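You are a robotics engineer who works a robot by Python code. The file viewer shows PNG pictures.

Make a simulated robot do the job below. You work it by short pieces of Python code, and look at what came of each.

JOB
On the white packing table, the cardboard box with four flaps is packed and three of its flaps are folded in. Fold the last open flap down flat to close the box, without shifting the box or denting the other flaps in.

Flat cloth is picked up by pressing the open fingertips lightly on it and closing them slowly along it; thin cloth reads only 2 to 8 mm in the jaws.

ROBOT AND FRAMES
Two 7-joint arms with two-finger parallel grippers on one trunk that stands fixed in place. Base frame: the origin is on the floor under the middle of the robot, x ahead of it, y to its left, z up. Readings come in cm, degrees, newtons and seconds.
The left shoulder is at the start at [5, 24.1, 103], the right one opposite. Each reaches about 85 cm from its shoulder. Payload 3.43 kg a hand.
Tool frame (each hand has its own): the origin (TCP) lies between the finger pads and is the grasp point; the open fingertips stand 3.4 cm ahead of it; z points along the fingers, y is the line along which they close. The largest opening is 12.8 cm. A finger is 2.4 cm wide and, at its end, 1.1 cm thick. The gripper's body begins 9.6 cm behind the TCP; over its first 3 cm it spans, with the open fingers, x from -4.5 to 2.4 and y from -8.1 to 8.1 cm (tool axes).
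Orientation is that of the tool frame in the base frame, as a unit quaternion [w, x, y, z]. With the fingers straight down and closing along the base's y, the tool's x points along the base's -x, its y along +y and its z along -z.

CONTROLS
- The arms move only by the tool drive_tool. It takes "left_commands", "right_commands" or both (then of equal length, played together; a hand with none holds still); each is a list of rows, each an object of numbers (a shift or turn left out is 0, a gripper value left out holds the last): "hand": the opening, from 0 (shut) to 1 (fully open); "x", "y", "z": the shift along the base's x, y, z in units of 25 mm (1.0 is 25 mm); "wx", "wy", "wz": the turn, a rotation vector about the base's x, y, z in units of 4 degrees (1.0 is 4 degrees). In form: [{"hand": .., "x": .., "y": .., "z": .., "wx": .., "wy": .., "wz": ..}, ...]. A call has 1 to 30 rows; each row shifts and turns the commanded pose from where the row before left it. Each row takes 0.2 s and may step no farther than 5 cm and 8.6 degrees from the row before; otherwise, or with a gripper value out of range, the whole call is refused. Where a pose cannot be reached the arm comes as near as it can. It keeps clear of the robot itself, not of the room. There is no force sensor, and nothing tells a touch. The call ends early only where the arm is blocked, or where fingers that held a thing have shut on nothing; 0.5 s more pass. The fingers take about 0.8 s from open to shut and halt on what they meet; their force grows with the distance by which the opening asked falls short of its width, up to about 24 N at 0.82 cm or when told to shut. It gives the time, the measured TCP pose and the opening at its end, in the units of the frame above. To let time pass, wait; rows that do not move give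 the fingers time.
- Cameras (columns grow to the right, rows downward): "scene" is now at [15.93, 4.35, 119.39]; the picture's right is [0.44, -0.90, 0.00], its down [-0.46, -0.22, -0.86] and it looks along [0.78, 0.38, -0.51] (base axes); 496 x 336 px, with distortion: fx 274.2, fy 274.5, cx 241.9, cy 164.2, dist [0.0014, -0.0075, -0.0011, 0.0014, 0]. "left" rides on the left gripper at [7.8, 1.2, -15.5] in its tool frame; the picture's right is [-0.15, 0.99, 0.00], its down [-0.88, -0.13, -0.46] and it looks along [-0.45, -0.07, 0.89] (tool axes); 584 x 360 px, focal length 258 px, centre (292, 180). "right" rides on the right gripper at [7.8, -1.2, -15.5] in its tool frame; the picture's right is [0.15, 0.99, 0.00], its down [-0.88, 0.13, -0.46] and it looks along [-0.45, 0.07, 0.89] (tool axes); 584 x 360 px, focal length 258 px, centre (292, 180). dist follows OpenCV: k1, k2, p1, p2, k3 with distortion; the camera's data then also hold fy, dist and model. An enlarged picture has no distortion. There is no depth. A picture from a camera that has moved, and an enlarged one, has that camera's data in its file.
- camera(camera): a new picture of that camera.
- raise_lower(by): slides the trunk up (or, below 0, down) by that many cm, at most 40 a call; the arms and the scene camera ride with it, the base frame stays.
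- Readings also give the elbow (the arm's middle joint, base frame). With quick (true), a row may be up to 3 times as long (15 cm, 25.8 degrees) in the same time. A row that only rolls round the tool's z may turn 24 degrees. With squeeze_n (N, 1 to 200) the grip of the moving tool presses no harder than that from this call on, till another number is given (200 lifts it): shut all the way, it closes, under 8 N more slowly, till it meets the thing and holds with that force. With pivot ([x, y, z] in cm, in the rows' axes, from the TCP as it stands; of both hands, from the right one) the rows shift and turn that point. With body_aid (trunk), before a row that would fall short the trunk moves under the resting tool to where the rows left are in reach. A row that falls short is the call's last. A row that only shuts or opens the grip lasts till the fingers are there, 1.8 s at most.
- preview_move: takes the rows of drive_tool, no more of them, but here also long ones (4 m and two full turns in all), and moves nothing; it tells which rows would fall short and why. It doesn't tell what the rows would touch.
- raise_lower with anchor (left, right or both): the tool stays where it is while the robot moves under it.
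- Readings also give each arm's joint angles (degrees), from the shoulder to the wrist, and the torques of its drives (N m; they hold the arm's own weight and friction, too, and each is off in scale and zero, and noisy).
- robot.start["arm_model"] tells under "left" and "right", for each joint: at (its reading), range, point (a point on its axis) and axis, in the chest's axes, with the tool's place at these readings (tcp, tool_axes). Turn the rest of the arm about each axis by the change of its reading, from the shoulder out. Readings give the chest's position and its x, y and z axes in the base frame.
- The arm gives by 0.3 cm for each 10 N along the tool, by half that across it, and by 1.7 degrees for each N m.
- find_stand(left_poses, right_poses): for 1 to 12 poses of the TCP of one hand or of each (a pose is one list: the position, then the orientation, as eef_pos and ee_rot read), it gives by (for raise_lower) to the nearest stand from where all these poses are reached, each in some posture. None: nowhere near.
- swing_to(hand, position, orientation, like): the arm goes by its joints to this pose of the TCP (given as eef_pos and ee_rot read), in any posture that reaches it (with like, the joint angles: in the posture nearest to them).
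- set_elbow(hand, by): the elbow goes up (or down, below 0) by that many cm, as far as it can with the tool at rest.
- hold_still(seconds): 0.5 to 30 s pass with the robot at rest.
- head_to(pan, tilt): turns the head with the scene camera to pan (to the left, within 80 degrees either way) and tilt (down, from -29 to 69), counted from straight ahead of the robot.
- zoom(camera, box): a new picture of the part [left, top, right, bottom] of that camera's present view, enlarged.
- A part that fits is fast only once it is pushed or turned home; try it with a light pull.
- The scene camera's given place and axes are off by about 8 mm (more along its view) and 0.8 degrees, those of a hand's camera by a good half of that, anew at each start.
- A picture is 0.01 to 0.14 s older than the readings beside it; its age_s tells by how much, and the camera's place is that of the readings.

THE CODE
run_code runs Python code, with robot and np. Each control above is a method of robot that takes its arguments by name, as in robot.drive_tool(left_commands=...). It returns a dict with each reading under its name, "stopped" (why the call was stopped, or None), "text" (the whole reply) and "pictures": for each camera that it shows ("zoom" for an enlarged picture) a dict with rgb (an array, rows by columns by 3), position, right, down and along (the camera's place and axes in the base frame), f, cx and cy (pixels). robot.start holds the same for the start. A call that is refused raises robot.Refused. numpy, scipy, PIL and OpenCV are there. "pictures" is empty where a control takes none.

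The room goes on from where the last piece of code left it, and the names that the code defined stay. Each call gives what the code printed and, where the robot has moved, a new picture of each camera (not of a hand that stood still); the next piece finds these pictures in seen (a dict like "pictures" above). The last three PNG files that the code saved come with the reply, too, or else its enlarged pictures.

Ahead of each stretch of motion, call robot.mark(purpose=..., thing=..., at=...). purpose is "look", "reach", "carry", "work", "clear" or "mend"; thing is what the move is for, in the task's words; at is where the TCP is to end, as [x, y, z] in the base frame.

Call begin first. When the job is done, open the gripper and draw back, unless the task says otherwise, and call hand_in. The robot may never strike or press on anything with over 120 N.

Request:
begin()

```text
The code runs in /workdir/runs/start0.
time: 0.0
left_eef_pos: [43.95, 45.93, 97.83]
left_ee_rot: [0.0, 0.0, 1.0, 0.0]
left_opening: 12.81
left_joint angles: [98.8, -10.8, 67.1, 83.2, 83.6, 115.2, 104.3]
left_joint torques: [13.55, -0.63, -5.13, -0.73, -0.05, 0.08, 0.08]
left_elbow: [35.37, 19.72, 108.62]
right_eef_pos: [44.0, 2.13, 102.08]
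right_ee_rot: [0.0, 0.0, 1.0, 0.0]
right_opening: 12.81
right_joint angles: [108.4, 2.4, -71.9, 70.3, -77.8, 113.3, -106.7]
right_joint torques: [13.29, 0.99, 4.59, -0.8, 0.0, 0.1, 0.0]
right_elbow: [34.14, -23.46, 113.43]
trunk travel left (down, up): [-20.1, 20.0]
chest position: [-0.02, -0.01, 102.9]
chest axes: [[1.0, 0.0, 0.0], [0.0, 1.0, 0.0], [0.0, 0.0, 1.0]]
head pan, tilt: [25.9, 30.4]
at 0 s; pictures: scene, right, left
```

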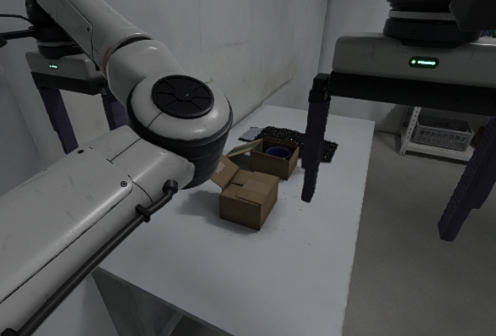

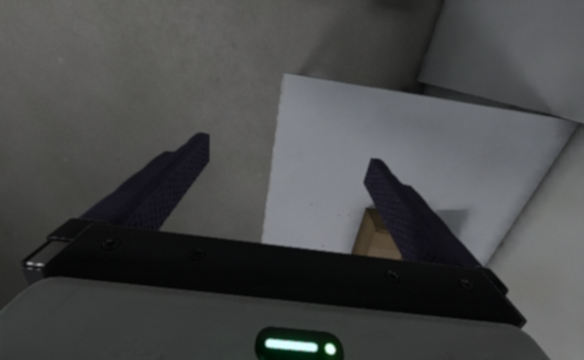

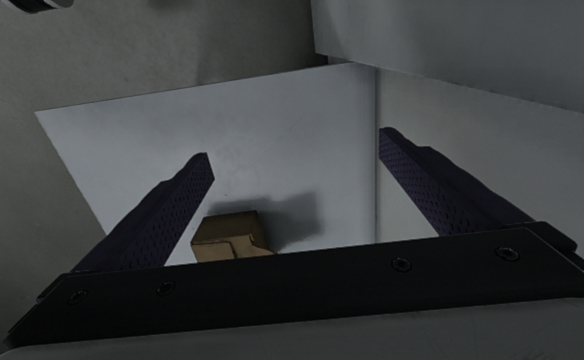

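```python
from PIL import Image
import json
print(robot.start.keys())
for k,p in robot.start['pictures'].items():
    print(k,{a:b for a,b in p.items() if a!='rgb'})
print(robot.start['arm_model'])
z1=robot.zoom(camera='scene',box=[190,120,320,240])
print(z1['text'])
print({a:b for a,b in z1['pictures']['zoom'].items() if a!='rgb'}, z1['pictures']['zoom']['rgb'].shape)
z2=robot.zoom(camera='left',box=[170,185,310,275])
z3=robot.zoom(camera='right',box=[325,190,445,270])
```

```text
dict_keys(['stopped', 'text', 'time', 'left_eef_pos', 'left_ee_rot', 'left_opening', 'left_joint angles', 'left_joint torques', 'left_elbow', 'right_eef_pos', 'right_ee_rot', 'right_opening', 'right_joint angles', 'right_joint torques', 'right_elbow', 'trunk travel left (down, up)', 'chest position', 'chest axes', 'head pan, tilt', 'pictures', 'arm_model'])
scene {'position': array([ 15.93,   4.35, 119.39]), 'right': array([ 0.4373, -0.8993,  0.    ]), 'down': array([-0.4553, -0.2214, -0.8623]), 'along': array([ 0.7755,  0.3771, -0.5063]), 'f': 274.2, 'cx': 241.9, 'cy': 164.2, 'fy': 274.5, 'dist': array([ 0.0014, -0.0075, -0.0011,  0.0014,  0.    ]), 'model': 'radial', 'age_s': 0.034}
right {'position': array([ 36.19,   1.03, 117.53]), 'right': array([-1.442e-01,  9.895e-01, -3.000e-04]), 'down': array([0.8809, 0.1285, 0.4554]), 'along': array([ 0.4507,  0.0654, -0.8902]), 'f': 258.2, 'cx': 292.0, 'cy': 180.0, 'age_s': 0.043}
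left {'position': array([ 36.09,  46.93, 113.46]), 'right': array([1.468e-01, 9.891e-01, 1.000e-04]), 'down': array([ 0.8804, -0.1306,  0.4559]), 'along': array([ 0.4509, -0.0669, -0.89  ]), 'f': 258.2, 'cx': 292.0, 'cy': 180.0, 'age_s': 0.055}
{'left': {'at': [98.83, -10.78, 67.14, 83.24, 83.56, 115.16, 104.34], 'range': [[-66.0, 170.0], [-23.0, 147.0], [-147.0, 147.0], [2.0, 144.0], [-164.0, 164.0], [-115.0, 115.0], [-172.0, 172.0]], 'point': [[5.0, 17.68, 0.0], [5.0, 24.12, 0.0], [14.03, 22.38, 1.4], [35.31, 20.13, 5.5], [39.37, 27.96, 9.78], [43.94, 45.85, 18.45], [43.94, 45.85, 12.95]], 'axis': [[0.0, -1.0, 0.0], [-0.1535, 0.0, 0.9881], [-0.9707, 0.1871, -0.1508], [-0.2133, -0.3816, 0.8994], [-0.2242, -0.8769, -0.4252], [-0.9688, 0.2477, 0.0], [0.0, -0.0001, 1.0]], 'slides': [False, False, False, False, False, False, False], 'tcp': [43.94, 45.85, -5.15], 'tool_axes': [[-1.0, 0.0, 0.0], [0.0, 1.0, 0.0001], [0.0, 0.0001, -1.0]]}, 'right': {'at': [108.42, 2.43, -71.91, 70.3, -77.84, 113.3, -106.65], 'range': [[-66.0, 170.0], [-23.0, 147.0], [-147.0, 147.0], [2.0, 144.0], [-164.0, 164.0], [-115.0, 115.0], [-172.0, 172.0]], 'point': [[5.0, -17.67, 0.0], [5.0, -24.11, 0.0], [13.82, -24.51, 2.94], [34.27, -23.53, 10.4], [38.62, -15.8, 14.58], [43.98, 2.15, 22.66], [43.99, 2.15, 17.16]], 'axis': [[0.0, -1.0, 0.0], [0.3159, 0.0, -0.9488], [0.9479, -0.0424, 0.3156], [-0.3128, -0.3102, 0.8977], [0.2631, 0.8799, 0.3957], [-0.9581, 0.2866, -0.0002], [0.0002, 0.0, -1.0]], 'slides': [False, False, False, False, False, False, False], 'tcp': [43.99, 2.15, -0.94], 'tool_axes': [[-1.0, 0.0, -0.0002], [0.0, 1.0, 0.0], [0.0002, 0.0, -1.0]]}}
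2.76 times; it has an f, cx and cy of its own
{'position': array([ 15.93,   4.35, 119.39]), 'right': array([ 0.4373, -0.8993,  0.    ]), 'down': array([-0.4553, -0.2214, -0.8623]), 'along': array([ 0.7755,  0.3771, -0.5063]), 'f': 756.2, 'cx': 212.0, 'cy': 121.5, 'age_s': 0.034} (331, 496, 3)
at 0 s; pictures: 002_zoom.png, 003_zoom.png, 004_zoom.png
```

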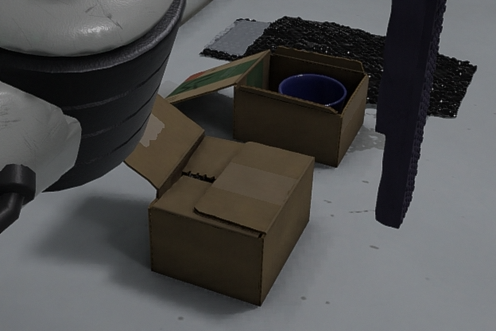

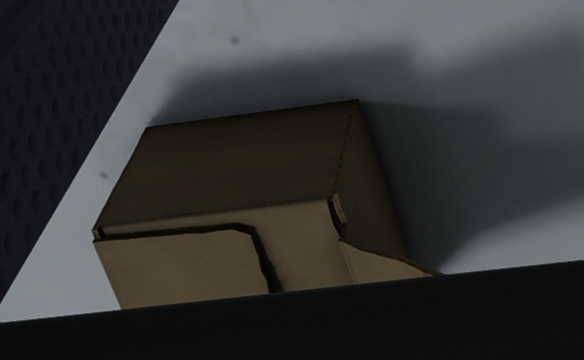

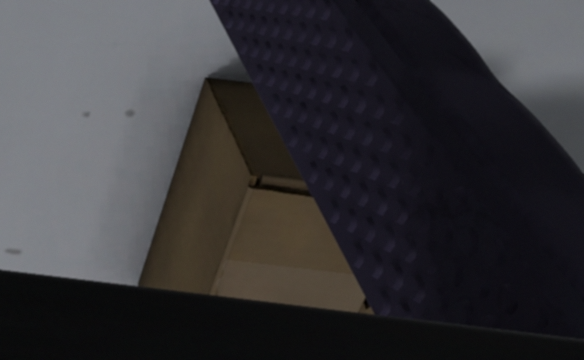

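```python
z4=robot.zoom(camera='scene',box=[200,150,290,235])
print({a:b for a,b in z4['pictures']['zoom'].items() if a!='rgb'}, z4['pictures']['zoom']['rgb'].shape)
def save(p,name,s=2,gamma=0.7):
    im=(255*(p['rgb']/255.)**gamma).astype(np.uint8)
    im=Image.fromarray(im); im=im.resize((im.width*s,im.height*s),Image.BICUBIC); im.save(name)
save(z4['pictures']['zoom'],'a.png',3)
save(z2['pictures']['zoom'],'b.png',2)
save(z3['pictures']['zoom'],'c.png',2)
```

```text
{'position': array([ 15.93,   4.35, 119.39]), 'right': array([ 0.4373, -0.8993,  0.    ]), 'down': array([-0.4553, -0.2214, -0.8623]), 'along': array([ 0.7755,  0.3771, -0.5063]), 'f': 1066.6, 'cx': 236.1, 'cy': 55.1, 'age_s': 0.034} (331, 496, 3)
at 0 s; pictures: a.png, b.png, c.png
```

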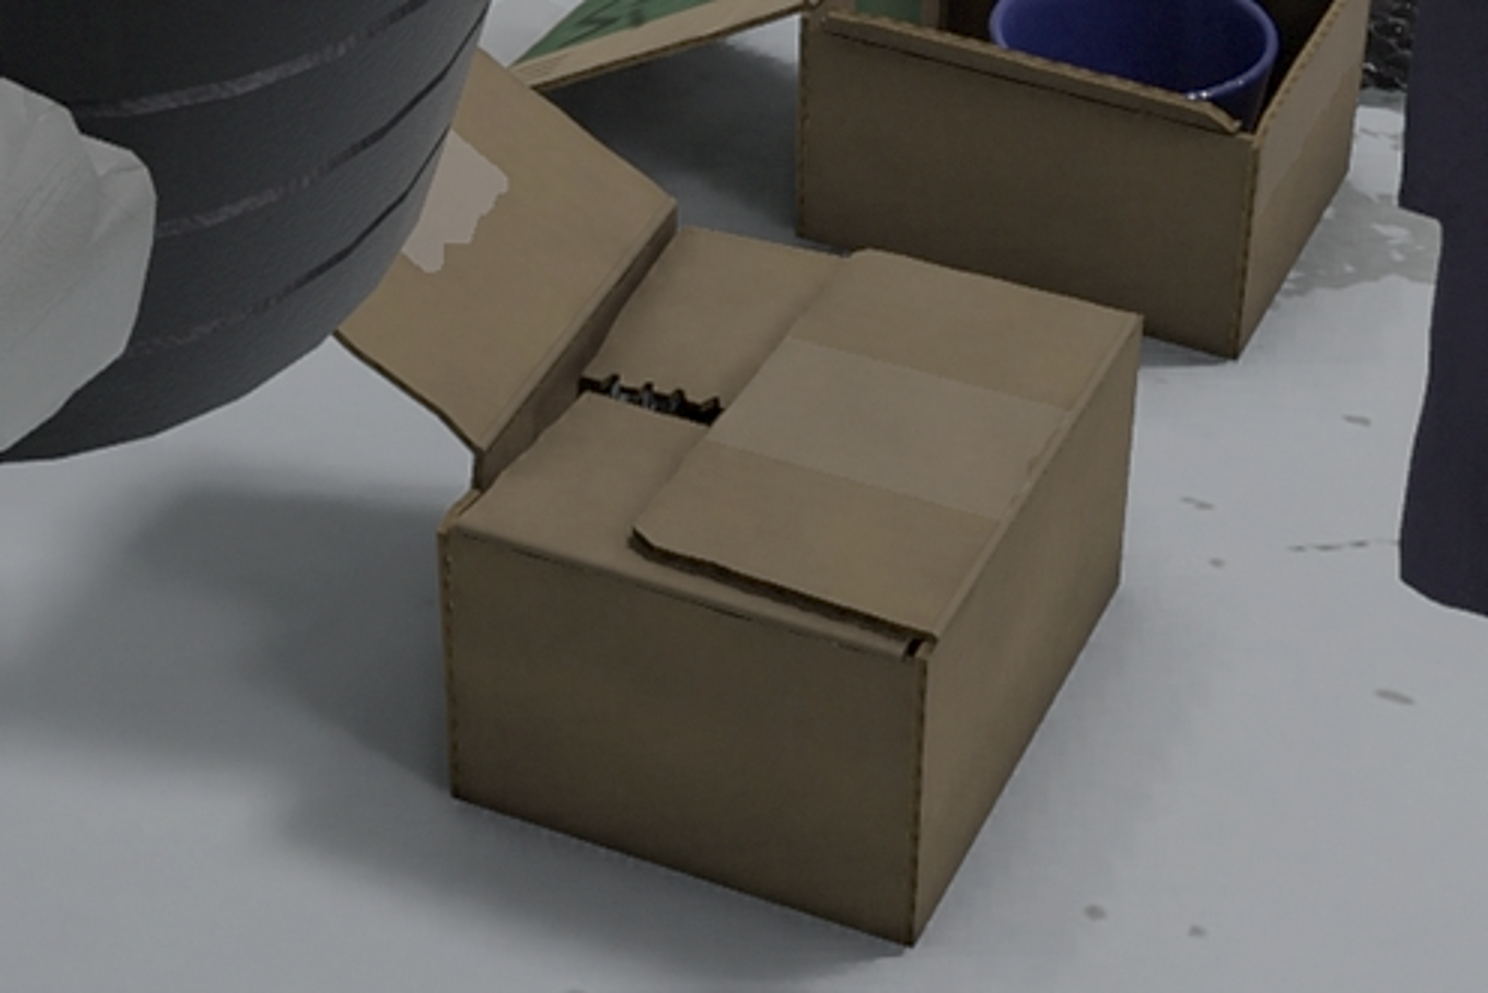

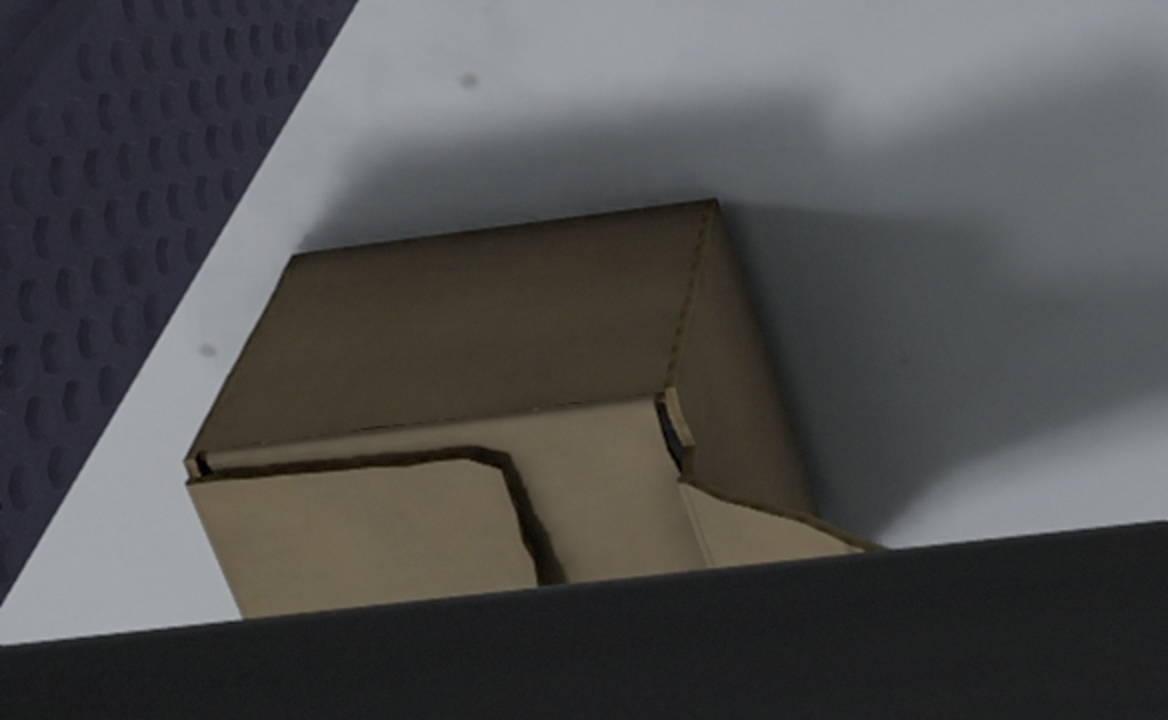

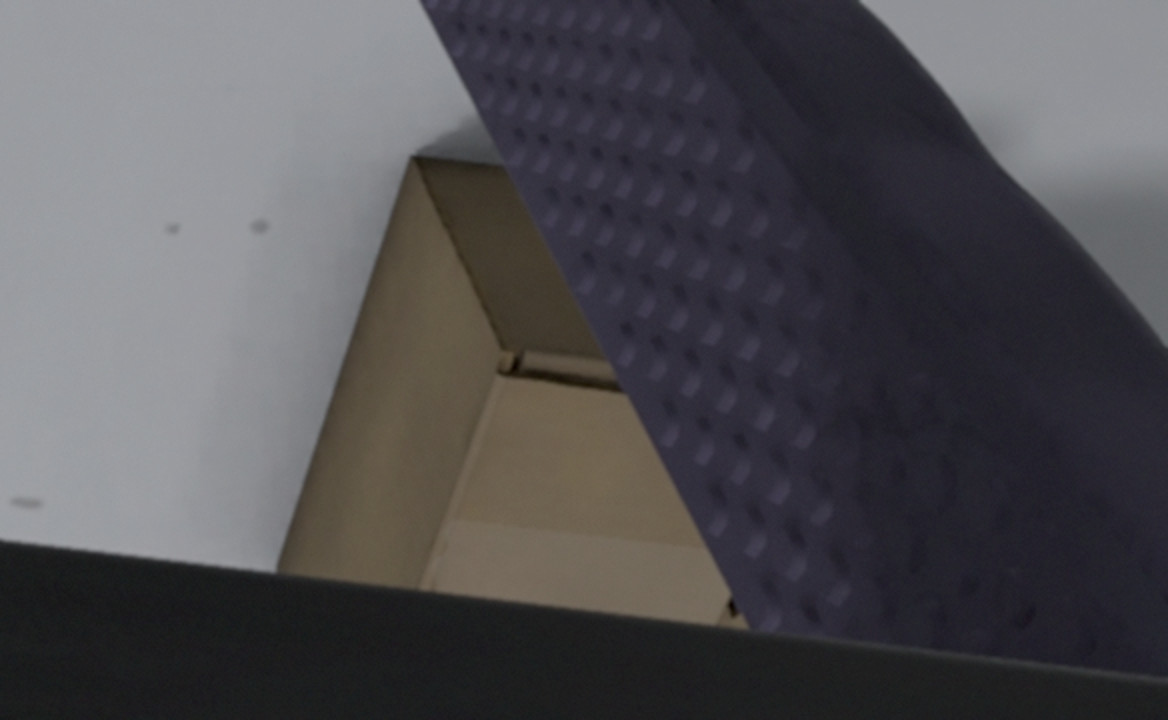

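```python
S=z4['pictures']['zoom'];L=z2['pictures']['zoom'];R=z3['pictures']['zoom']
def ray(p,u,v,s=1):
    u=(u+0.5)/s-0.5; v=(v+0.5)/s-0.5
    d=p['along']+p['right']*(u-p['cx'])/p['f']+p['down']*(v-p['cy'])/p.get('fy',p['f'])
    return np.array(p['position']),d/np.linalg.norm(d)
def tri(*rs):
    A=np.zeros((3,3));b=np.zeros(3)
    for o,d in rs:
        M=np.eye(3)-np.outer(d,d);A+=M;b+=M@o
    x=np.linalg.solve(A,b)
    return x.round(2),[round(float(np.linalg.norm(np.cross(x-o,d))),2) for o,d in rs]
def onz(r,z):
    o,d=r; return (o+d*(z-o[2])/d[2]).round(2)
def proj(p,X,s=1):
    d=np.array(X)-p['position']; zz=d@p['along']
    return ((p['cx']+p['f']*(d@p['right'])/zz+.5)*s-.5,(p['cy']+p.get('fy',p['f'])*(d@p['down'])/zz+.5)*s-.5)
print('NRB',tri(ray(S,912,945,3),ray(L,293,256,2),ray(R,414,157,2)),tri(ray(L,293,256,2),ray(R,414,157,2)))
print('NLB',tri(ray(S,453,796,3),ray(L,716,199,2)))
print('NRT',tri(ray(S,922,655,3),ray(L,187,460,2),ray(R,503,352,2)),tri(ray(L,187,460,2),ray(R,503,352,2)))
print('NLT',tri(ray(S,441,530,3),ray(L,672,388,2)))
print('hingeN',tri(ray(S,478,452,3),ray(L,682,480,2)))
print('closed hinge N',tri(ray(S,936,638,3),ray(L,188,484,2),ray(R,498,375,2)))
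print('spot',tri(ray(S,1095,912,3),ray(L,207,350,2),ray(R,260,227,2)))
print('closed free corner',tri(ray(S,634,528,3),ray(L,503,468,2)))
```

```text
NRB (array([65.95, 23.13, 67.35]), [0.54, 0.36, 0.52]) (array([66.21, 22.84, 66.75]), [0.26, 0.26])
NLB (array([65.04, 35.07, 68.18]), [0.15, 0.15])
NRT (array([65.93, 23.12, 75.57]), [0.65, 0.32, 0.58]) (array([66.24, 22.77, 74.94]), [0.17, 0.17])
NLT (array([65.03, 35.01, 75.98]), [0.18, 0.18])
hingeN (array([66.81, 35.  , 77.01]), [0.14, 0.14])
closed hinge N (array([66.44, 23.04, 75.76]), [0.59, 0.28, 0.53])
spot (array([68.68, 19.77, 67.35]), [0.55, 0.37, 0.52])
closed free corner (array([66.32, 30.82, 76.52]), [0.19, 0.19])
at 0 s; pictures: none, as the robot has not moved
```

```python
for zt in (67.4,68.0):
    print('table',zt)
    for n,uv in dict(NRB=(912,945),NLB=(453,796),FRB=(1119,583),B2NR=(1238,358),B2NL=(800,235),B2FR=(1352,168)).items():
        print(n,onz(ray(S,*uv,3),zt))
for zt in (76.0,76.5,77):
    print('top',zt)
    for n,uv in dict(chN=(936,638),chF=(1142,316),cfN=(634,528),cfF=(855,252),hN=(478,452),hF=(677,203),NLT=(441,530),FLT=(677,227)).items():
        print(n,onz(ray(S,*uv,3),zt))
z5=robot.zoom(camera='scene',box=[150,90,400,336])
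save(z5['pictures']['zoom'],'a.png',3)
save(robot.start['pictures']['left'],'b.png',2)
save(robot.start['pictures']['right'],'c.png',2)
```

```text
table 67.4
NRB [66.2  23.68 67.4 ]
NLB [65.99 35.54 67.4 ]
FRB [80.83 23.94 67.4 ]
B2NR [92.38 24.41 67.4 ]
B2NL [93.01 38.71 67.4 ]
B2FR [104.48  24.49  67.4 ]
table 68.0
NRB [65.62 23.46 68.  ]
NLB [65.41 35.18 68.  ]
FRB [80.08 23.72 68.  ]
B2NR [91.5  24.17 68.  ]
B2NL [92.12 38.31 68.  ]
B2FR [103.46  24.26  68.  ]
top 76.0
chN [66.58 23.58 76.  ]
chF [80.49 23.81 76.  ]
cfN [67.22 31.17 76.  ]
cfF [80.12 31.42 76.  ]
hN [68.24 35.77 76.  ]
hF [80.31 36.6  76.  ]
NLT [65.26 35.03 76.  ]
FLT [79.23 36.06 76.  ]
top 76.5
chN [65.99 23.36 76.5 ]
chF [79.74 23.58 76.5 ]
cfN [66.63 30.86 76.5 ]
cfF [79.38 31.1  76.5 ]
hN [67.64 35.4  76.5 ]
hF [79.57 36.23 76.5 ]
NLT [64.69 34.68 76.5 ]
FLT [78.5 35.7 76.5]
top 77
chN [65.41 23.14 77.  ]
chF [79.   23.36 77.  ]
cfN [66.04 30.55 77.  ]
cfF [78.64 30.79 77.  ]
hN [67.04 35.04 77.  ]
hF [78.82 35.85 77.  ]
NLT [64.13 34.33 77.  ]
FLT [77.77 35.33 77.  ]
at 0 s; pictures: a.png, b.png, c.png
```

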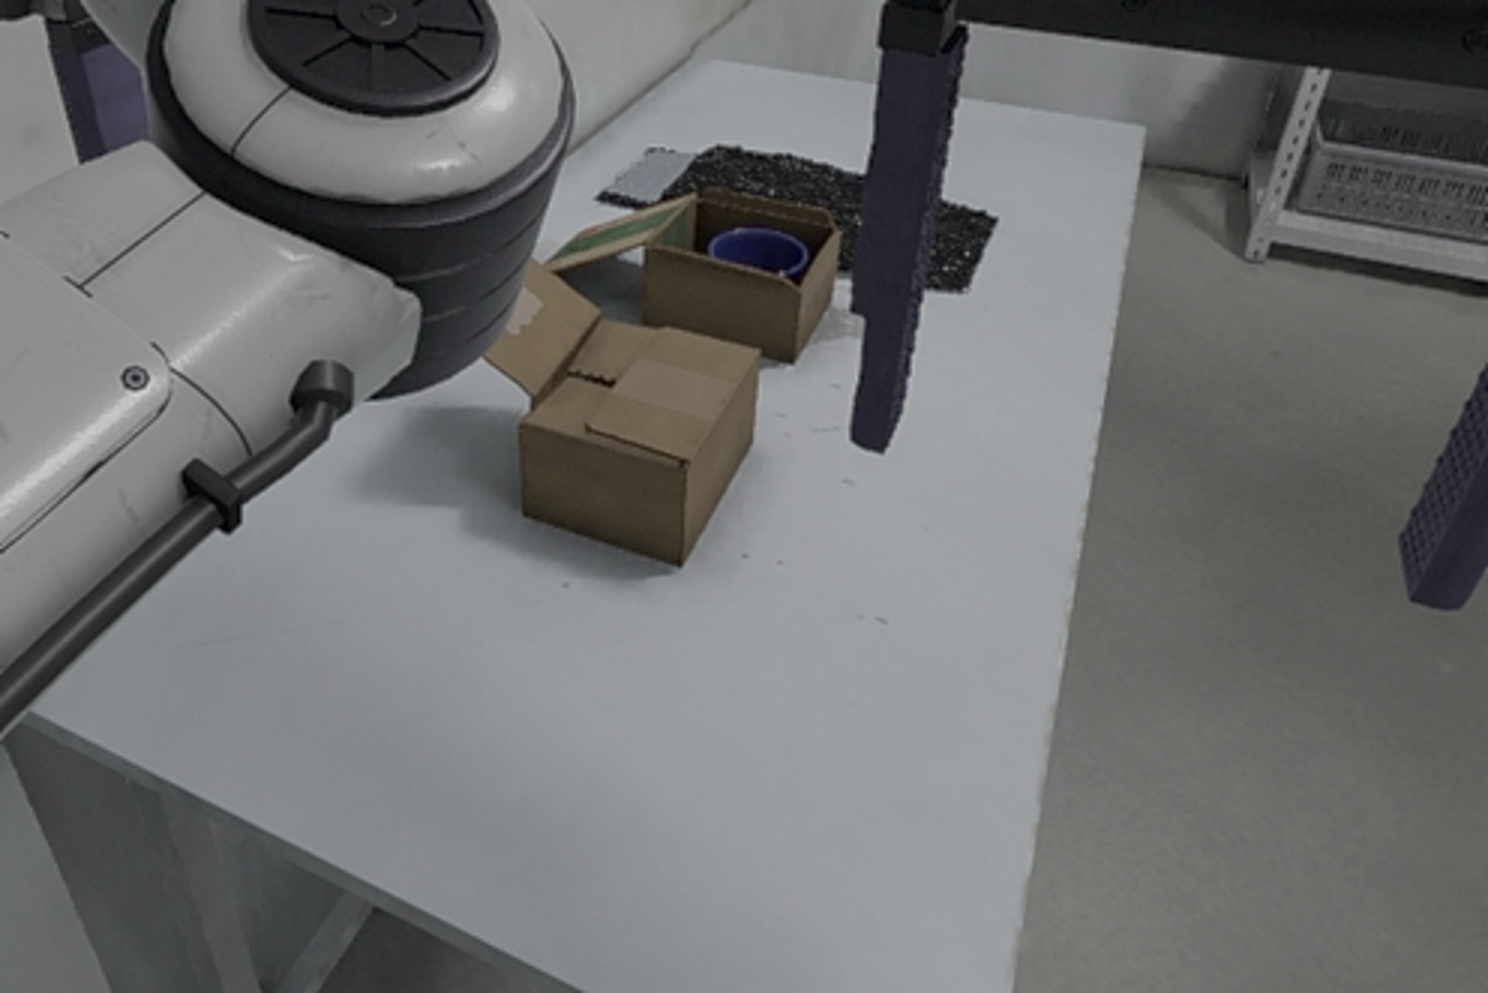

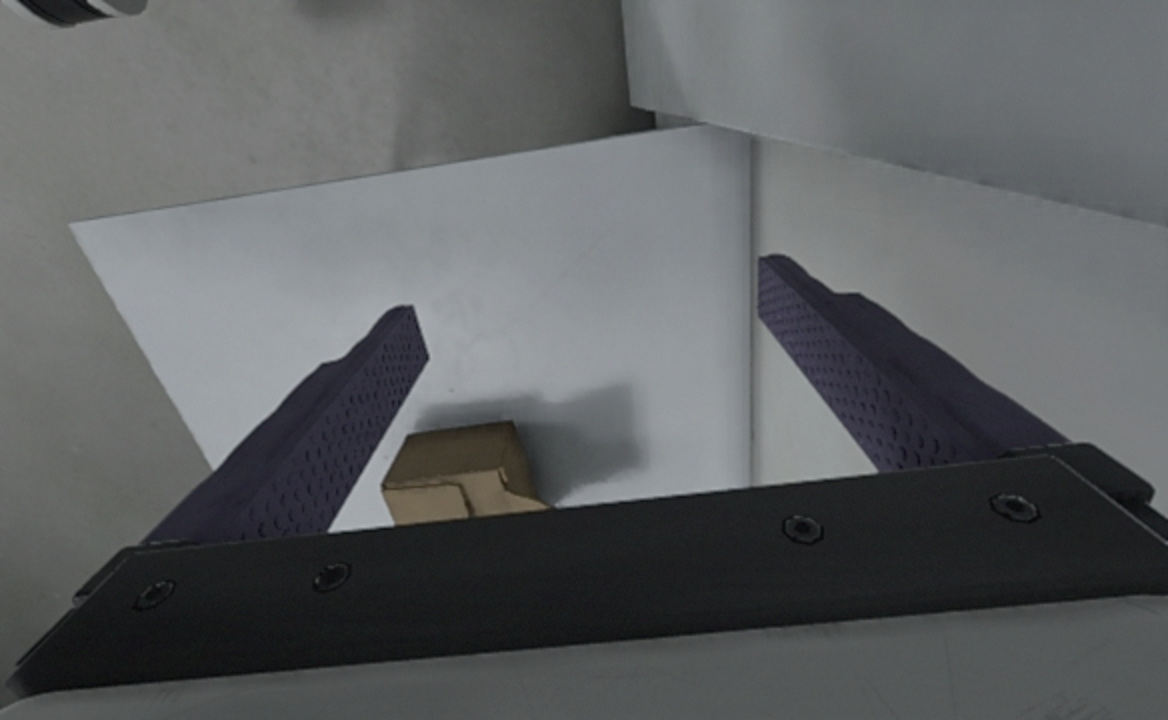

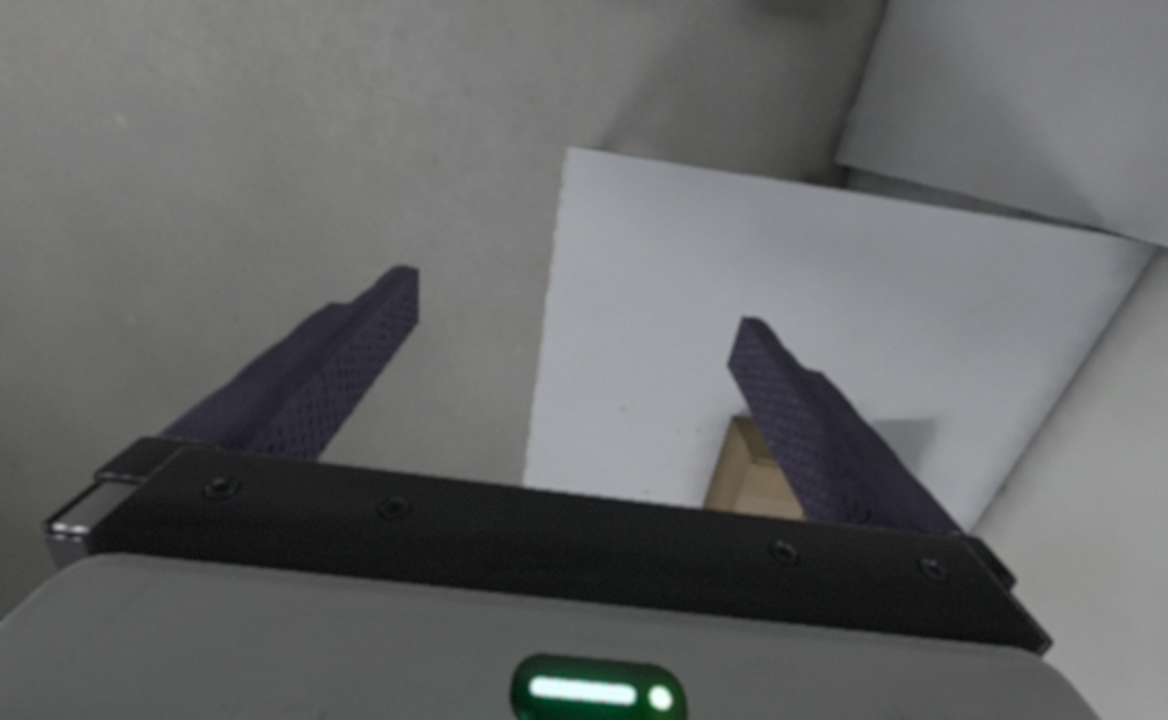

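```python
def onax(r,i,val):
    o,d=r; return (o+d*(val-o[i])/d[i]).round(2)
L0=robot.start['pictures']['left'];R0=robot.start['pictures']['right'];S5=z5['pictures']['zoom']
print('wall',onz(ray(L0,750,140,2),67.5),onz(ray(L0,750,480,2),67.5),onz(ray(R0,1157,248,2),67.5))
print('table corner',tri(ray(L0,70,224,2),ray(R0,568,148,2)))
print('cab corner',tri(ray(L0,632,105,2),ray(R0,837,160,2)))
print('far edge',[onax(ray(S,*uv,3),0,78.8) for uv in [(677,203),(560,108),(480,48)]])
print('near edge',[onax(ray(S,*uv,3),0,67.0) for uv in [(478,452),(430,408),(332,335)]])
print('near edge L',[onax(ray(L,*uv,2),0,66.8) for uv in [(682,480),(730,500),(810,520),(880,548)]])
from scipy.spatial.transform import Rotation as Rot
def q2R(q): return Rot.from_quat([q[1],q[2],q[3],q[0]])
def R2q(r):
    q=r.as_quat(); return [q[3],q[0],q[1],q[2]]
R_down=q2R([0,0,1,0])
def ori(pitch,yaw,roll=0): # pitch: forward from straight down
    return Rot.from_euler('z',yaw,degrees=True)*Rot.from_euler('y',-pitch,degrees=True)*R_down*Rot.from_euler('z',roll,degrees=True)
print(ori(50,-20).as_matrix().round(2))
```

```text
wall [41.26 59.89 67.5 ] [77.2  59.81 67.5 ] [41.19 58.37 67.5 ]
table corner (array([39.96,  0.15, 67.07]), [0.57, 0.57])
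cab corner (array([39.7 , 55.91,  0.25]), [0.69, 0.69])
far edge [array([78.8 , 35.84, 77.02]), array([78.8 , 39.19, 78.99]), array([78.8, 41.5, 80.2])]
near edge [array([67.  , 35.02, 77.03]), array([67.  , 36.24, 77.87]), array([67.  , 38.75, 79.13])]
near edge L [array([66.8 , 35.01, 76.81]), array([66.8 , 36.23, 77.67]), array([66.8 , 38.14, 78.63]), array([66.8 , 39.76, 79.75])]
[[-0.6   0.34  0.72]
 [ 0.22  0.94 -0.26]
 [-0.77  0.   -0.64]]
at 0 s; pictures: none, as the robot has not moved
```

```python
cur={'left':(np.array(robot.start['left_eef_pos'],float),q2R(robot.start['left_ee_rot']))}
def rows_from(poses,start,hands=None):
    p0,r0=start;rows=[]
    for i,(p,r) in enumerate(poses):
        d=(np.array(p)-p0)/2.5; w=np.degrees((r*r0.inv()).as_rotvec())/4
        row=dict(x=float(d[0]),y=float(d[1]),z=float(d[2]),wx=float(w[0]),wy=float(w[1]),wz=float(w[2]))
        if hands is not None and hands[i] is not None: row['hand']=float(hands[i])
        rows.append(row);p0,r0=np.array(p),r
    return rows
def line(start,p1,r1,n,ease=True):
    p0,r0=start;rv=(r1*r0.inv()).as_rotvec();out=[]
    for i in range(1,n+1):
        t=i/n; s=t*t*(3-2*t) if ease else t
        out.append((p0+(np.array(p1)-p0)*s,Rot.from_rotvec(rv*s)*r0))
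    return out
R1=ori(70,-12)
P1=np.array([58.5,43.0,80.5])
poses=line(cur['left'],P1,R1,15)
rows=rows_from(poses,cur['left'],[max(0,1-(i+1)/10) for i in range(15)])
print(robot.preview_move(left_commands=rows)['text'])
more=poses+[(np.array([68.5,41.5,77.3]),R1),(np.array([69,38,84]),ori(60,-10)),(np.array([70,31,80]),ori(50,-8))]
print(robot.preview_move(left_commands=rows_from(more,cur['left']))['text'])
```

```text
every row is in reach
every row is in reach
at 0 s; pictures: scene
```

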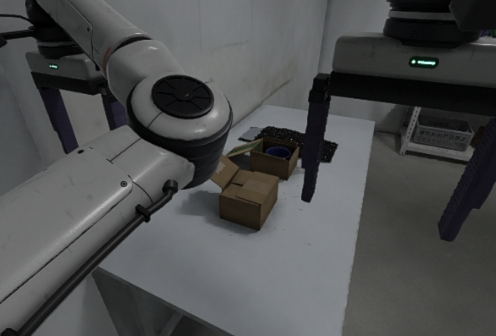

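```python
robot.mark(purpose='reach',thing='last open flap of the cardboard box',at=P1.tolist())
r=robot.drive_tool(left_commands=rows)
cur['left']=(P1,R1)
print(r['text'])
```

```text
time: 3.5
left_eef_pos: [58.53, 43.03, 80.69]
left_ee_rot: [0.57, 0.085, 0.815, -0.058]
left_opening: 0.0
left_joint angles: [95.9, -6.5, 123.3, 100.7, 155.6, 90.4, 54.2]
left_joint torques: [12.84, -0.33, -5.02, -1.1, 0.71, 0.61, 0.09]
left_elbow: [36.04, 22.28, 104.93]
right_eef_pos: [44.01, 2.13, 102.08]
right_ee_rot: [0.0, 0.0, 1.0, 0.0]
right_opening: 12.81
right_joint angles: [108.5, 2.4, -71.9, 70.2, -77.8, 113.4, -106.7]
right_joint torques: [13.72, 0.64, 4.21, -0.58, -0.05, 0.13, 0.0]
right_elbow: [34.44, -23.7, 113.27]
left joints allow a turn about the tool's z of: [230.0, -140.0]
trunk travel left (down, up): [-20.1, 20.0]
chest position: [-0.01, -0.01, 102.85]
chest axes: [[1.0, 0.0, -0.0001], [0.0, 1.0, 0.0], [0.0001, 0.0, 1.0]]
head pan, tilt: [25.9, 30.4]
at 3 s; pictures: scene, left
```

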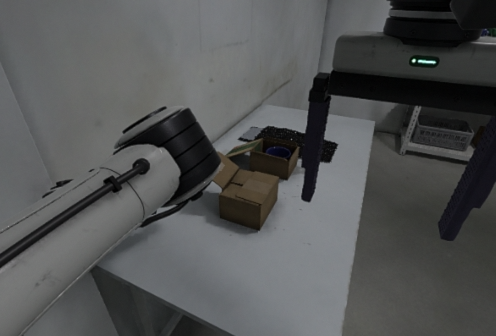

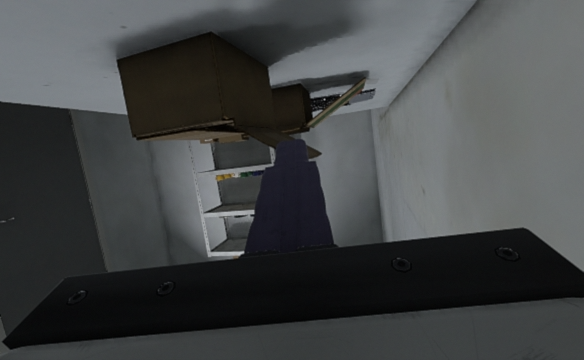

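```python
L1=robot.zoom(camera='left',box=[105,20,335,170])['pictures']['zoom']
L1b=robot.zoom(camera='left',box=[200,95,330,175])['pictures']['zoom']
S1=robot.zoom(camera='scene',box=[200,150,290,235])['pictures']['zoom']
save(L1,'a.png',2,0.55);save(L1b,'b.png',2,0.55);save(S1,'c.png',3)
print(L1['position'],S1['position'])
```

```text
[41.92 47.54 78.69] [ 15.93   4.35 119.33]
at 3 s; pictures: a.png, b.png, c.png
```

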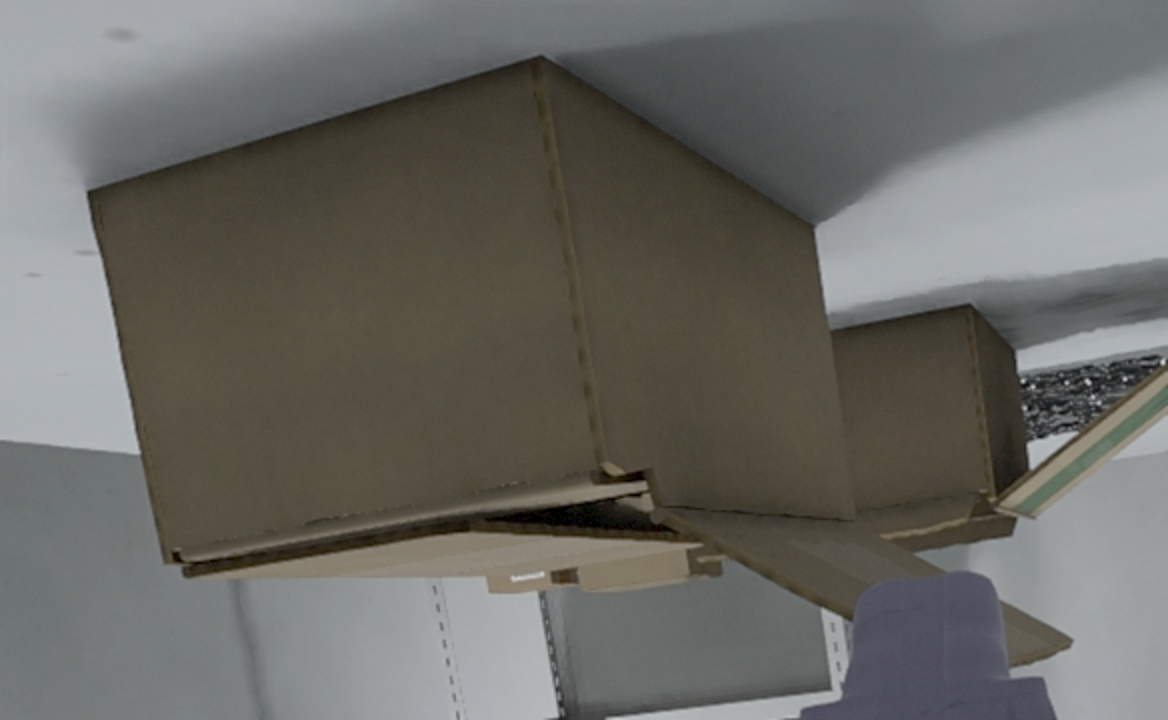

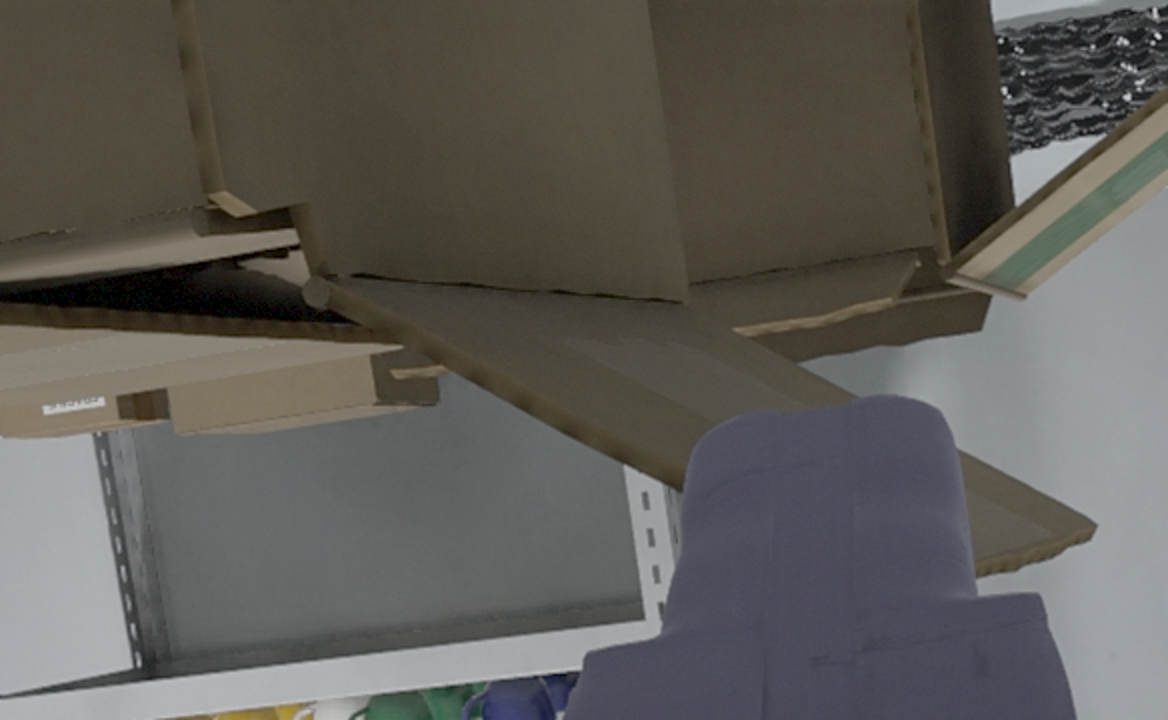

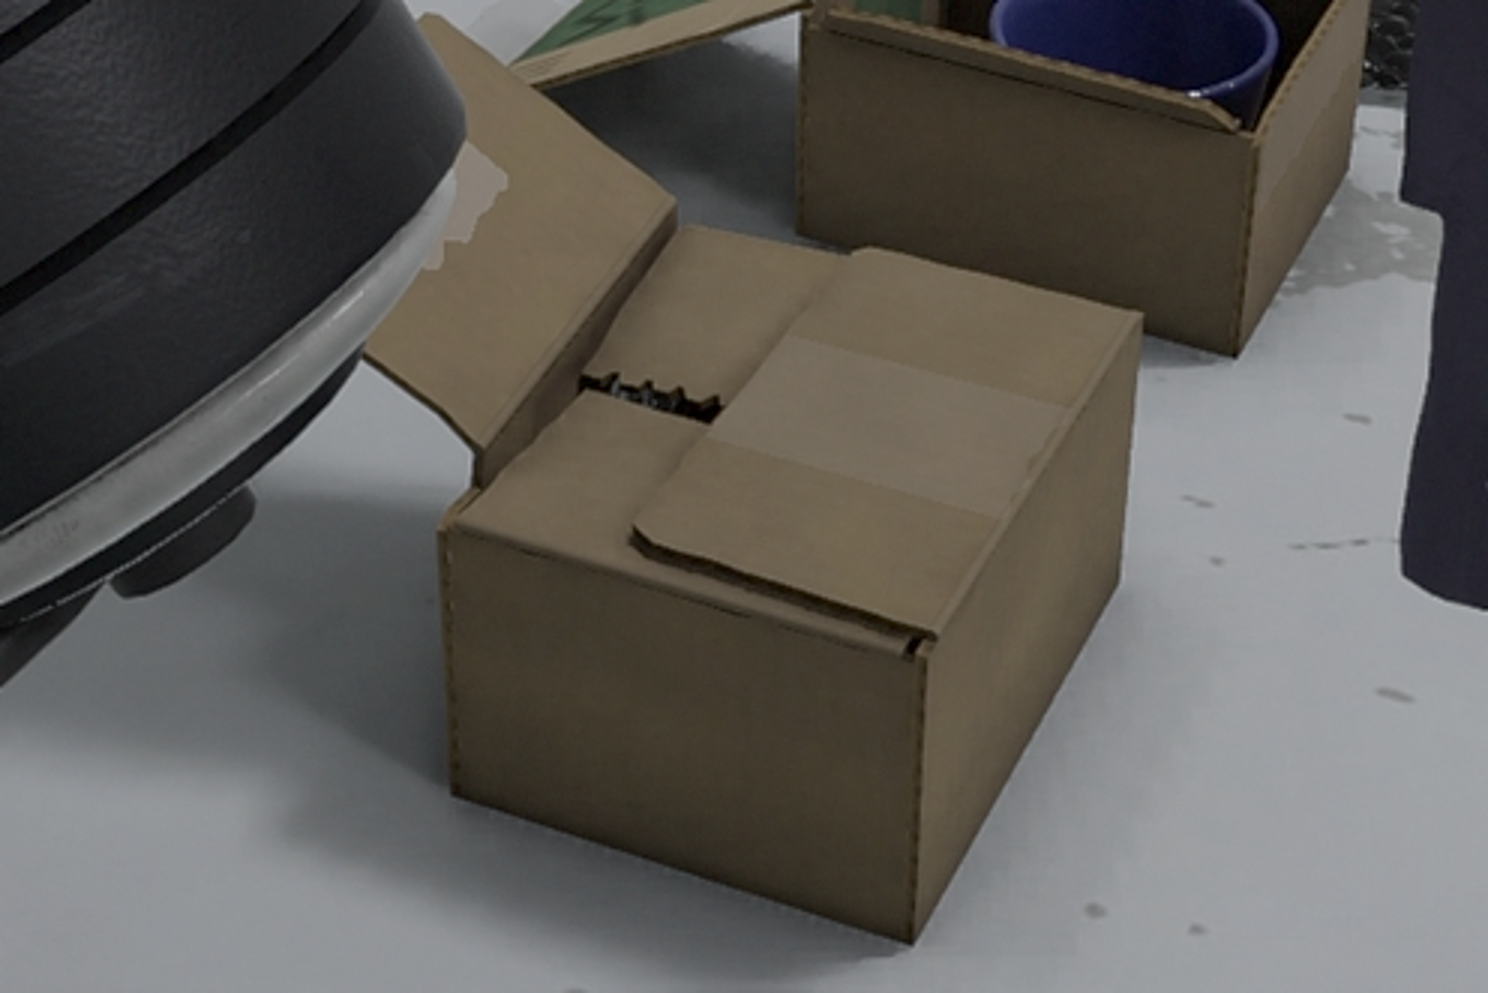

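```python
from scipy.optimize import least_squares
obs={
'NRB':[('s',S,912,945,3),('l',L,293,256,2),('r',R,414,157,2),('l',L1,88,191,2)],
'NLB':[('s',S,453,796,3),('l',L,716,199,2),('l',L1,543,55,2)],
'NRT':[('s',S,922,655,3),('l',L,187,460,2),('r',R,503,352,2),('l',L1,163,563,2)],
'NLT':[('s',S,441,530,3),('l',L,674,387,2),('l',L1,609,462,2)],
'hN':[('s',S,478,452,3),('l',L,684,479,2),('l',L1b,317,293,2)],
'hF':[('s',S,673,205,3),('l',L1b,680,303,2)],
'chN':[('s',S,936,638,3),('l',L,188,484,2),('r',R,498,375,2),('l',L1,183,574,2)],
'spot':[('s',S,1095,912,3),('l',L,207,350,2),('r',R,260,227,2)],
'spot2':[('s',S5,565,585,3),('l',L,469,80,2),('l',L1,120,35,2)],
'cfN':[('s',S,655,545,3),('l',L,470,460,2),('l',L1,470,531,2)],
'cfF':[('s',S,855,252,3),('l',L1b,405,346,2)],
'tipF':[('s',S1,432,13,3),('l',L1b,1092,538,2)],
'tc':[('l',L0,70,224,2),('r',R0,568,148,2)],
'B2NL':[('s',S,798,235,3),('l',L1,971,304,2)],
}
for k,o in obs.items(): print(k,tri(*[ray(*a[1:]) for a in o]))
def corr(p,e):
    M=np.stack([p['right'],p['down'],p['along']],1)
    M2=M@Rot.from_rotvec(np.radians(e[3:])).as_matrix()
    q=dict(p);q['position']=p['position']+M@e[:3];q['right'],q['down'],q['along']=M2.T
    return q
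names=list(obs)
ci={'s':0,'l':1,'r':2}
def res(v):
    E=v[:18].reshape(3,6);X=dict(zip(names,v[18:].reshape(-1,3)));out=[]
    for k in names:
        for c,p,u,w,s in obs[k]:
            o,d=ray(corr(p,E[ci[c]]),u,w,s);x=X[k]-o
            out+=list(np.cross(x/np.linalg.norm(x),d)/0.0015)
    out+=list(E[0]/[.5,.5,.8,.5,.5,.5])+list(E[1]/[.3,.3,.45,.3,.3,.3])+list(E[2]/[.3,.3,.45,.3,.3,.3])
    zs=[X[k][2] for k in ['NRB','NLB','spot','spot2','tc','B2NL']]
    out+=list((np.array(zs)-np.mean(zs))/0.05)
    out+=list((X['NRB']-X['NRT'])[:2]/0.08)+list((X['NLB']-X['NLT'])[:2]/0.08)+[(X['hN']-X['hF'])[2]/0.08]
    return np.array(out)
v0=np.concatenate([np.zeros(18)]+[tri(*[ray(*a[1:]) for a in obs[k]])[0] for k in names])
sol=least_squares(res,v0);E=sol.x[:18].reshape(3,6);X=dict(zip(names,sol.x[18:].reshape(-1,3)))
print(sol.cost,E.round(2))
for k in names: print(k,X[k].round(2))
Pm=np.array(r['left_eef_pos']);Rm=q2R(r['left_ee_rot'])
for t in [(1.2,1.1,3.4),(1.2,-1.1,3.4),(1.2,0,3.4),(0.8,0,3.4),(0,0,3.4)]:
    print(t,np.round(proj(L1b,Pm+Rm.apply(t),2)),np.round(proj(corr(L1b,E[1]),Pm+Rm.apply(t),2)))
```

```text
NRB (array([66.12, 23.16, 66.91]), [0.7, 0.35, 0.43, 0.4])
NLB (array([65.52, 35.18, 67.23]), [0.52, 0.29, 0.46])
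NRT (array([66.07, 23.11, 75.26]), [0.81, 0.28, 0.46, 0.37])
NLT (array([65.62, 35.1 , 75.07]), [0.56, 0.27, 0.43])
hN (array([67.45, 35.09, 76.1 ]), [0.54, 0.27, 0.44])
hF (array([79.43, 36.01, 75.92]), [0.61, 0.61])
chN (array([66.58, 23.04, 75.47]), [0.73, 0.26, 0.42, 0.32])
spot (array([68.68, 19.77, 67.35]), [0.55, 0.37, 0.52])
spot2 (array([61.02, 29.6 , 67.21]), [0.48, 0.29, 0.43])
cfN (array([66.81, 30.3 , 75.61]), [0.41, 0.58, 0.43])
cfF (array([79.52, 30.93, 75.84]), [0.57, 0.57])
tipF (array([78.55, 42.43, 80.56]), [0.52, 0.52])
tc (array([39.96,  0.15, 67.07]), [0.57, 0.57])
B2NL (array([92.26, 38.18, 67.25]), [0.65, 0.65])
43.01175216195023 [[ 0.02  0.04  0.47 -0.45  0.39  0.19]
 [-0.15  0.08  0.32 -0.21  0.28 -0.21]
 [ 0.19 -0.11 -0.59  0.11  0.13  0.05]]
NRB [66.08 23.18 66.98]
NLB [65.92 34.91 66.96]
NRT [66.05 23.16 75.28]
NLT [65.92 34.88 74.87]
hN [67.79 34.85 75.88]
hF [79.43 35.62 75.79]
chN [66.56 23.1  75.51]
spot [68.89 19.83 66.97]
spot2 [61.37 29.32 66.98]
cfN [67.21 30.24 75.51]
cfF [79.58 30.57 75.7 ]
tipF [78.54 42.04 80.38]
tc [40.05  0.37 66.98]
B2NL [92.47 37.73 66.99]
(1.2, 1.1, 3.4) [950. 428.] [959. 405.]
(1.2, -1.1, 3.4) [695. 464.] [700. 441.]
(1.2, 0, 3.4) [822. 446.] [829. 423.]
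(0.8, 0, 3.4) [829. 490.] [836. 468.]
(0, 0, 3.4) [842. 575.] [849. 554.]
at 3 s; pictures: none, as the robot has not moved
```

```python
H0=np.array([67.8,34.85,75.87]);ax=np.array([11.6,0.6,-0.03]);ax/=np.linalg.norm(ax)
ey=np.cross([0,0,1],ax);ey/=np.linalg.norm(ey);ez=np.cross(ax,ey)
def frame(th):
    t=np.radians(th);return np.cos(t)*ey+np.sin(t)*ez,-np.sin(t)*ey+np.cos(t)*ez
def onplane(rr,p,n):
    o,d=rr;return o+d*((p-o)@n)/(d@n)
u,n=frame(35)
for uv in [(478,452),(430,408),(365,352),(673,205),(560,108),(432,13)]:
    x=onplane(ray(corr(S1,E[0]),*uv,3),H0+0.14*n,n)-H0;print(uv,round(x@ax,2),round(x@u,2))
x=onplane(ray(corr(S,E[0]),332,333,3),H0+0.14*n,n)-H0;print(round(x@ax,2),round(x@u,2))
for uv in [(450,362),(685,475)]:
    x=onplane(ray(corr(L1b,E[1]),*uv,2),H0,n)-H0;print(uv,round(x@ax,2),round(x@u,2))
for uv in [(590,652),(1040,595),(665,630),(975,595),(700,440),(950,420),(770,412),(890,396)]:
    x=onplane(ray(corr(L1b,E[1]),*uv,2),Pm+Rm.apply([1.2,0,0]),Rm.apply([1,0,0]));print(uv,Rm.inv().apply(x-Pm).round(2))
fp=[]
for zz in np.arange(3.4,-6,-0.1):
    w=1.1 if zz>0.2 else 1.7
    for sx in np.linspace(-1.2,1.2,5):
        for sy in np.linspace(-w,w,5): fp.append([sx,sy,zz])
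fp=np.array(fp)
def contact(th,Rt,rc,a,gap=0):
    u,n=frame(th)
    P=H0+a*ax+rc*u-Rt.apply([0,0,3.4])
    W=P+Rt.apply(fp)-H0
    m=(W@ax>0.2)&(W@u<8.0)
    i=np.argmax(np.where(m,W@n,-99))
    return P-n*((W@n)[i]+0.14+gap),fp[i],(W[i]@ax,W[i]@u)
def arc(th,gap=0):
    pit=np.interp(th,[35,70,180],[72,72,56]);yaw=np.interp(th,[35,110,180],[-14,-14,-4])
    rc=np.interp(th,[35,90,135,180],[5.6,5.5,5.0,5.0]);a=np.interp(th,[35,90,180],[3.0,3.1,3.8])
    Rt=ori(pit,yaw);P,f,c=contact(th,Rt,rc,a,gap);return P,Rt,f,c
for th in range(35,181,10):
    P,Rt,f,c=arc(th);print(th,P.round(2),f.round(1),np.round(c,1),'wrist',(P-Rt.apply([0,0,23.6])).round(1))
print(arc(180)[0],arc(35,1.0)[0])
```

```text
(478, 452) -0.24 0.03
(430, 408) -0.18 1.51
(365, 352) -0.17 3.47
(673, 205) 11.32 0.14
(560, 108) 11.29 3.97
(432, 13) 10.8 8.01
-0.35 4.36
(450, 362) 0.06 1.86
(685, 475) 0.89 4.78
(590, 652) [ 1.2  -1.68 -0.68]
(1040, 595) [ 1.2   1.43 -0.71]
(665, 630) [ 1.2  -1.17 -0.47]
(975, 595) [ 1.2   0.99 -0.57]
(700, 440) [ 1.2  -1.1   3.42]
(950, 420) [1.2  1.   3.06]
(770, 412) [ 1.2  -0.51  3.9 ]
(890, 396) [1.2  0.53 3.89]
35 [67.37 41.53 78.47] [-1.2 -1.1  0.3] [0.2 6.6] wrist [45.6 47.  85.8]
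45 [67.41 41.02 79.56] [-1.2 -1.1  0.3] [0.2 6.8] wrist [45.6 46.5 86.9]
55 [67.47 40.4  80.47] [-1.2 -1.1  3.4] [3.1 5.8] wrist [45.7 45.8 87.8]
65 [67.52 39.65 81.23] [-1.2 -1.1  3.4] [3.1 6.1] wrist [45.7 45.1 88.5]
75 [67.61 38.72 81.89] [-1.2 -1.1  3.4] [3.1 6.3] wrist [45.9 44.1 89.5]
85 [67.71 37.66 82.4 ] [-1.2 -1.1  3.4] [3.2 6.5] wrist [46.2 43.  90.5]
95 [67.84 36.52 82.65] [-1.2 -1.1  3.4] [3.2 6.7] wrist [46.6 41.8 91.3]
105 [68.   35.66 82.69] [ 1.2 -1.1  3.4] [2.4 4.5] wrist [46.9 40.9 91.9]
115 [68.14 34.82 82.61] [ 1.2 -1.1  3.4] [2.5 4.6] wrist [47.2 39.8 92.4]
125 [68.28 33.97 82.41] [ 1.2 -1.1  3.4] [2.6 4.8] wrist [47.5 38.3 92.8]
135 [68.42 33.15 82.07] [ 1.2 -1.1  3.4] [2.7 4.9] wrist [47.8 36.9 92.9]
145 [68.56 32.3  81.64] [ 1.2 -1.1  3.4] [2.7 5.2] wrist [48.2 35.5 93.1]
155 [68.7  31.53 81.04] [ 1.2 -1.1  3.4] [2.8 5.4] wrist [48.5 34.2 93. ]
165 [68.84 30.88 80.28] [ 1.2 -1.1  3.4] [2.9 5.7] wrist [48.9 33.  92.7]
175 [68.98 30.41 79.39] [ 1.2 -1.1  3.4] [3.  5.9] wrist [49.3 32.  92.3]
[69.04426067 30.24973993 78.89834405] [67.33372913 42.101736   77.646261  ]
at 3 s; pictures: none, as the robot has not moved
```

```python
Pa,Ra=arc(35,1.0)[:2]
pa=line(cur['left'],Pa,Ra,6)
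pb=[arc(35,0.5)[:2]]+[arc(t)[:2] for t in [35,40,45,50,55,60,65,70,75]]
pc=[arc(t)[:2] for t in range(85,181,10)]+[arc(180)[:2]]
pv=robot.preview_move(left_commands=rows_from(pa+pb+pc,cur['left']))['text'];print(pv)
if 'every row is in reach' in pv:
    robot.mark(purpose='reach',thing='last open flap of the cardboard box',at=Pa.tolist())
    r=robot.drive_tool(left_commands=rows_from(pa,cur['left']));cur['left']=pa[-1]
    print(r['stopped'],r['left_eef_pos'],Pa)
    if r['stopped'] is None:
        robot.mark(purpose='work',thing='last open flap of the cardboard box',at=pb[-1][0].tolist())
        r=robot.drive_tool(left_commands=rows_from(pb,cur['left']));cur['left']=pb[-1]
        print(r['text'],pb[-1][0])
    S2=robot.zoom(camera='scene',box=[200,150,290,235])['pictures']['zoom']
    L2=robot.camera(camera='left')['pictures']['left']
    save(S2,'a.png',3);save(L2,'b.png',2,0.55)
```

```text
every row is in reach
None [67.49, 41.9, 77.6] [67.33372913 42.101736   77.646261  ]
time: 7.5
left_eef_pos: [67.8, 38.43, 81.77]
left_ee_rot: [0.577, 0.101, 0.807, -0.07]
left_opening: 0.0
left_joint angles: [96.9, -9.6, 125.1, 85.7, 155.7, 75.5, 59.4]
left_joint torques: [14.97, -0.47, -4.66, -1.81, 0.88, 0.68, 0.0]
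left_elbow: [35.97, 20.74, 105.47]
right_eef_pos: [43.99, 2.12, 102.09]
right_ee_rot: [0.0, 0.0, 1.0, 0.0]
right_opening: 12.81
right_joint angles: [108.5, 2.4, -71.9, 70.2, -77.8, 113.4, -106.7]
right_joint torques: [13.58, 1.53, 4.31, -0.6, -0.08, 0.14, 0.03]
right_elbow: [34.44, -23.7, 113.27]
left joints allow a turn about the tool's z of: [240.0, -130.0]
trunk travel left (down, up): [-20.1, 20.0]
chest position: [0.07, 0.08, 103.02]
chest axes: [[1.0, 0.0, 0.0001], [0.0, 1.0, 0.0001], [-0.0001, -0.0001, 1.0]]
head pan, tilt: [25.9, 30.4] [67.60531278 38.72092441 81.88909155]
at 8 s; pictures: scene, left, a.png, b.png
```

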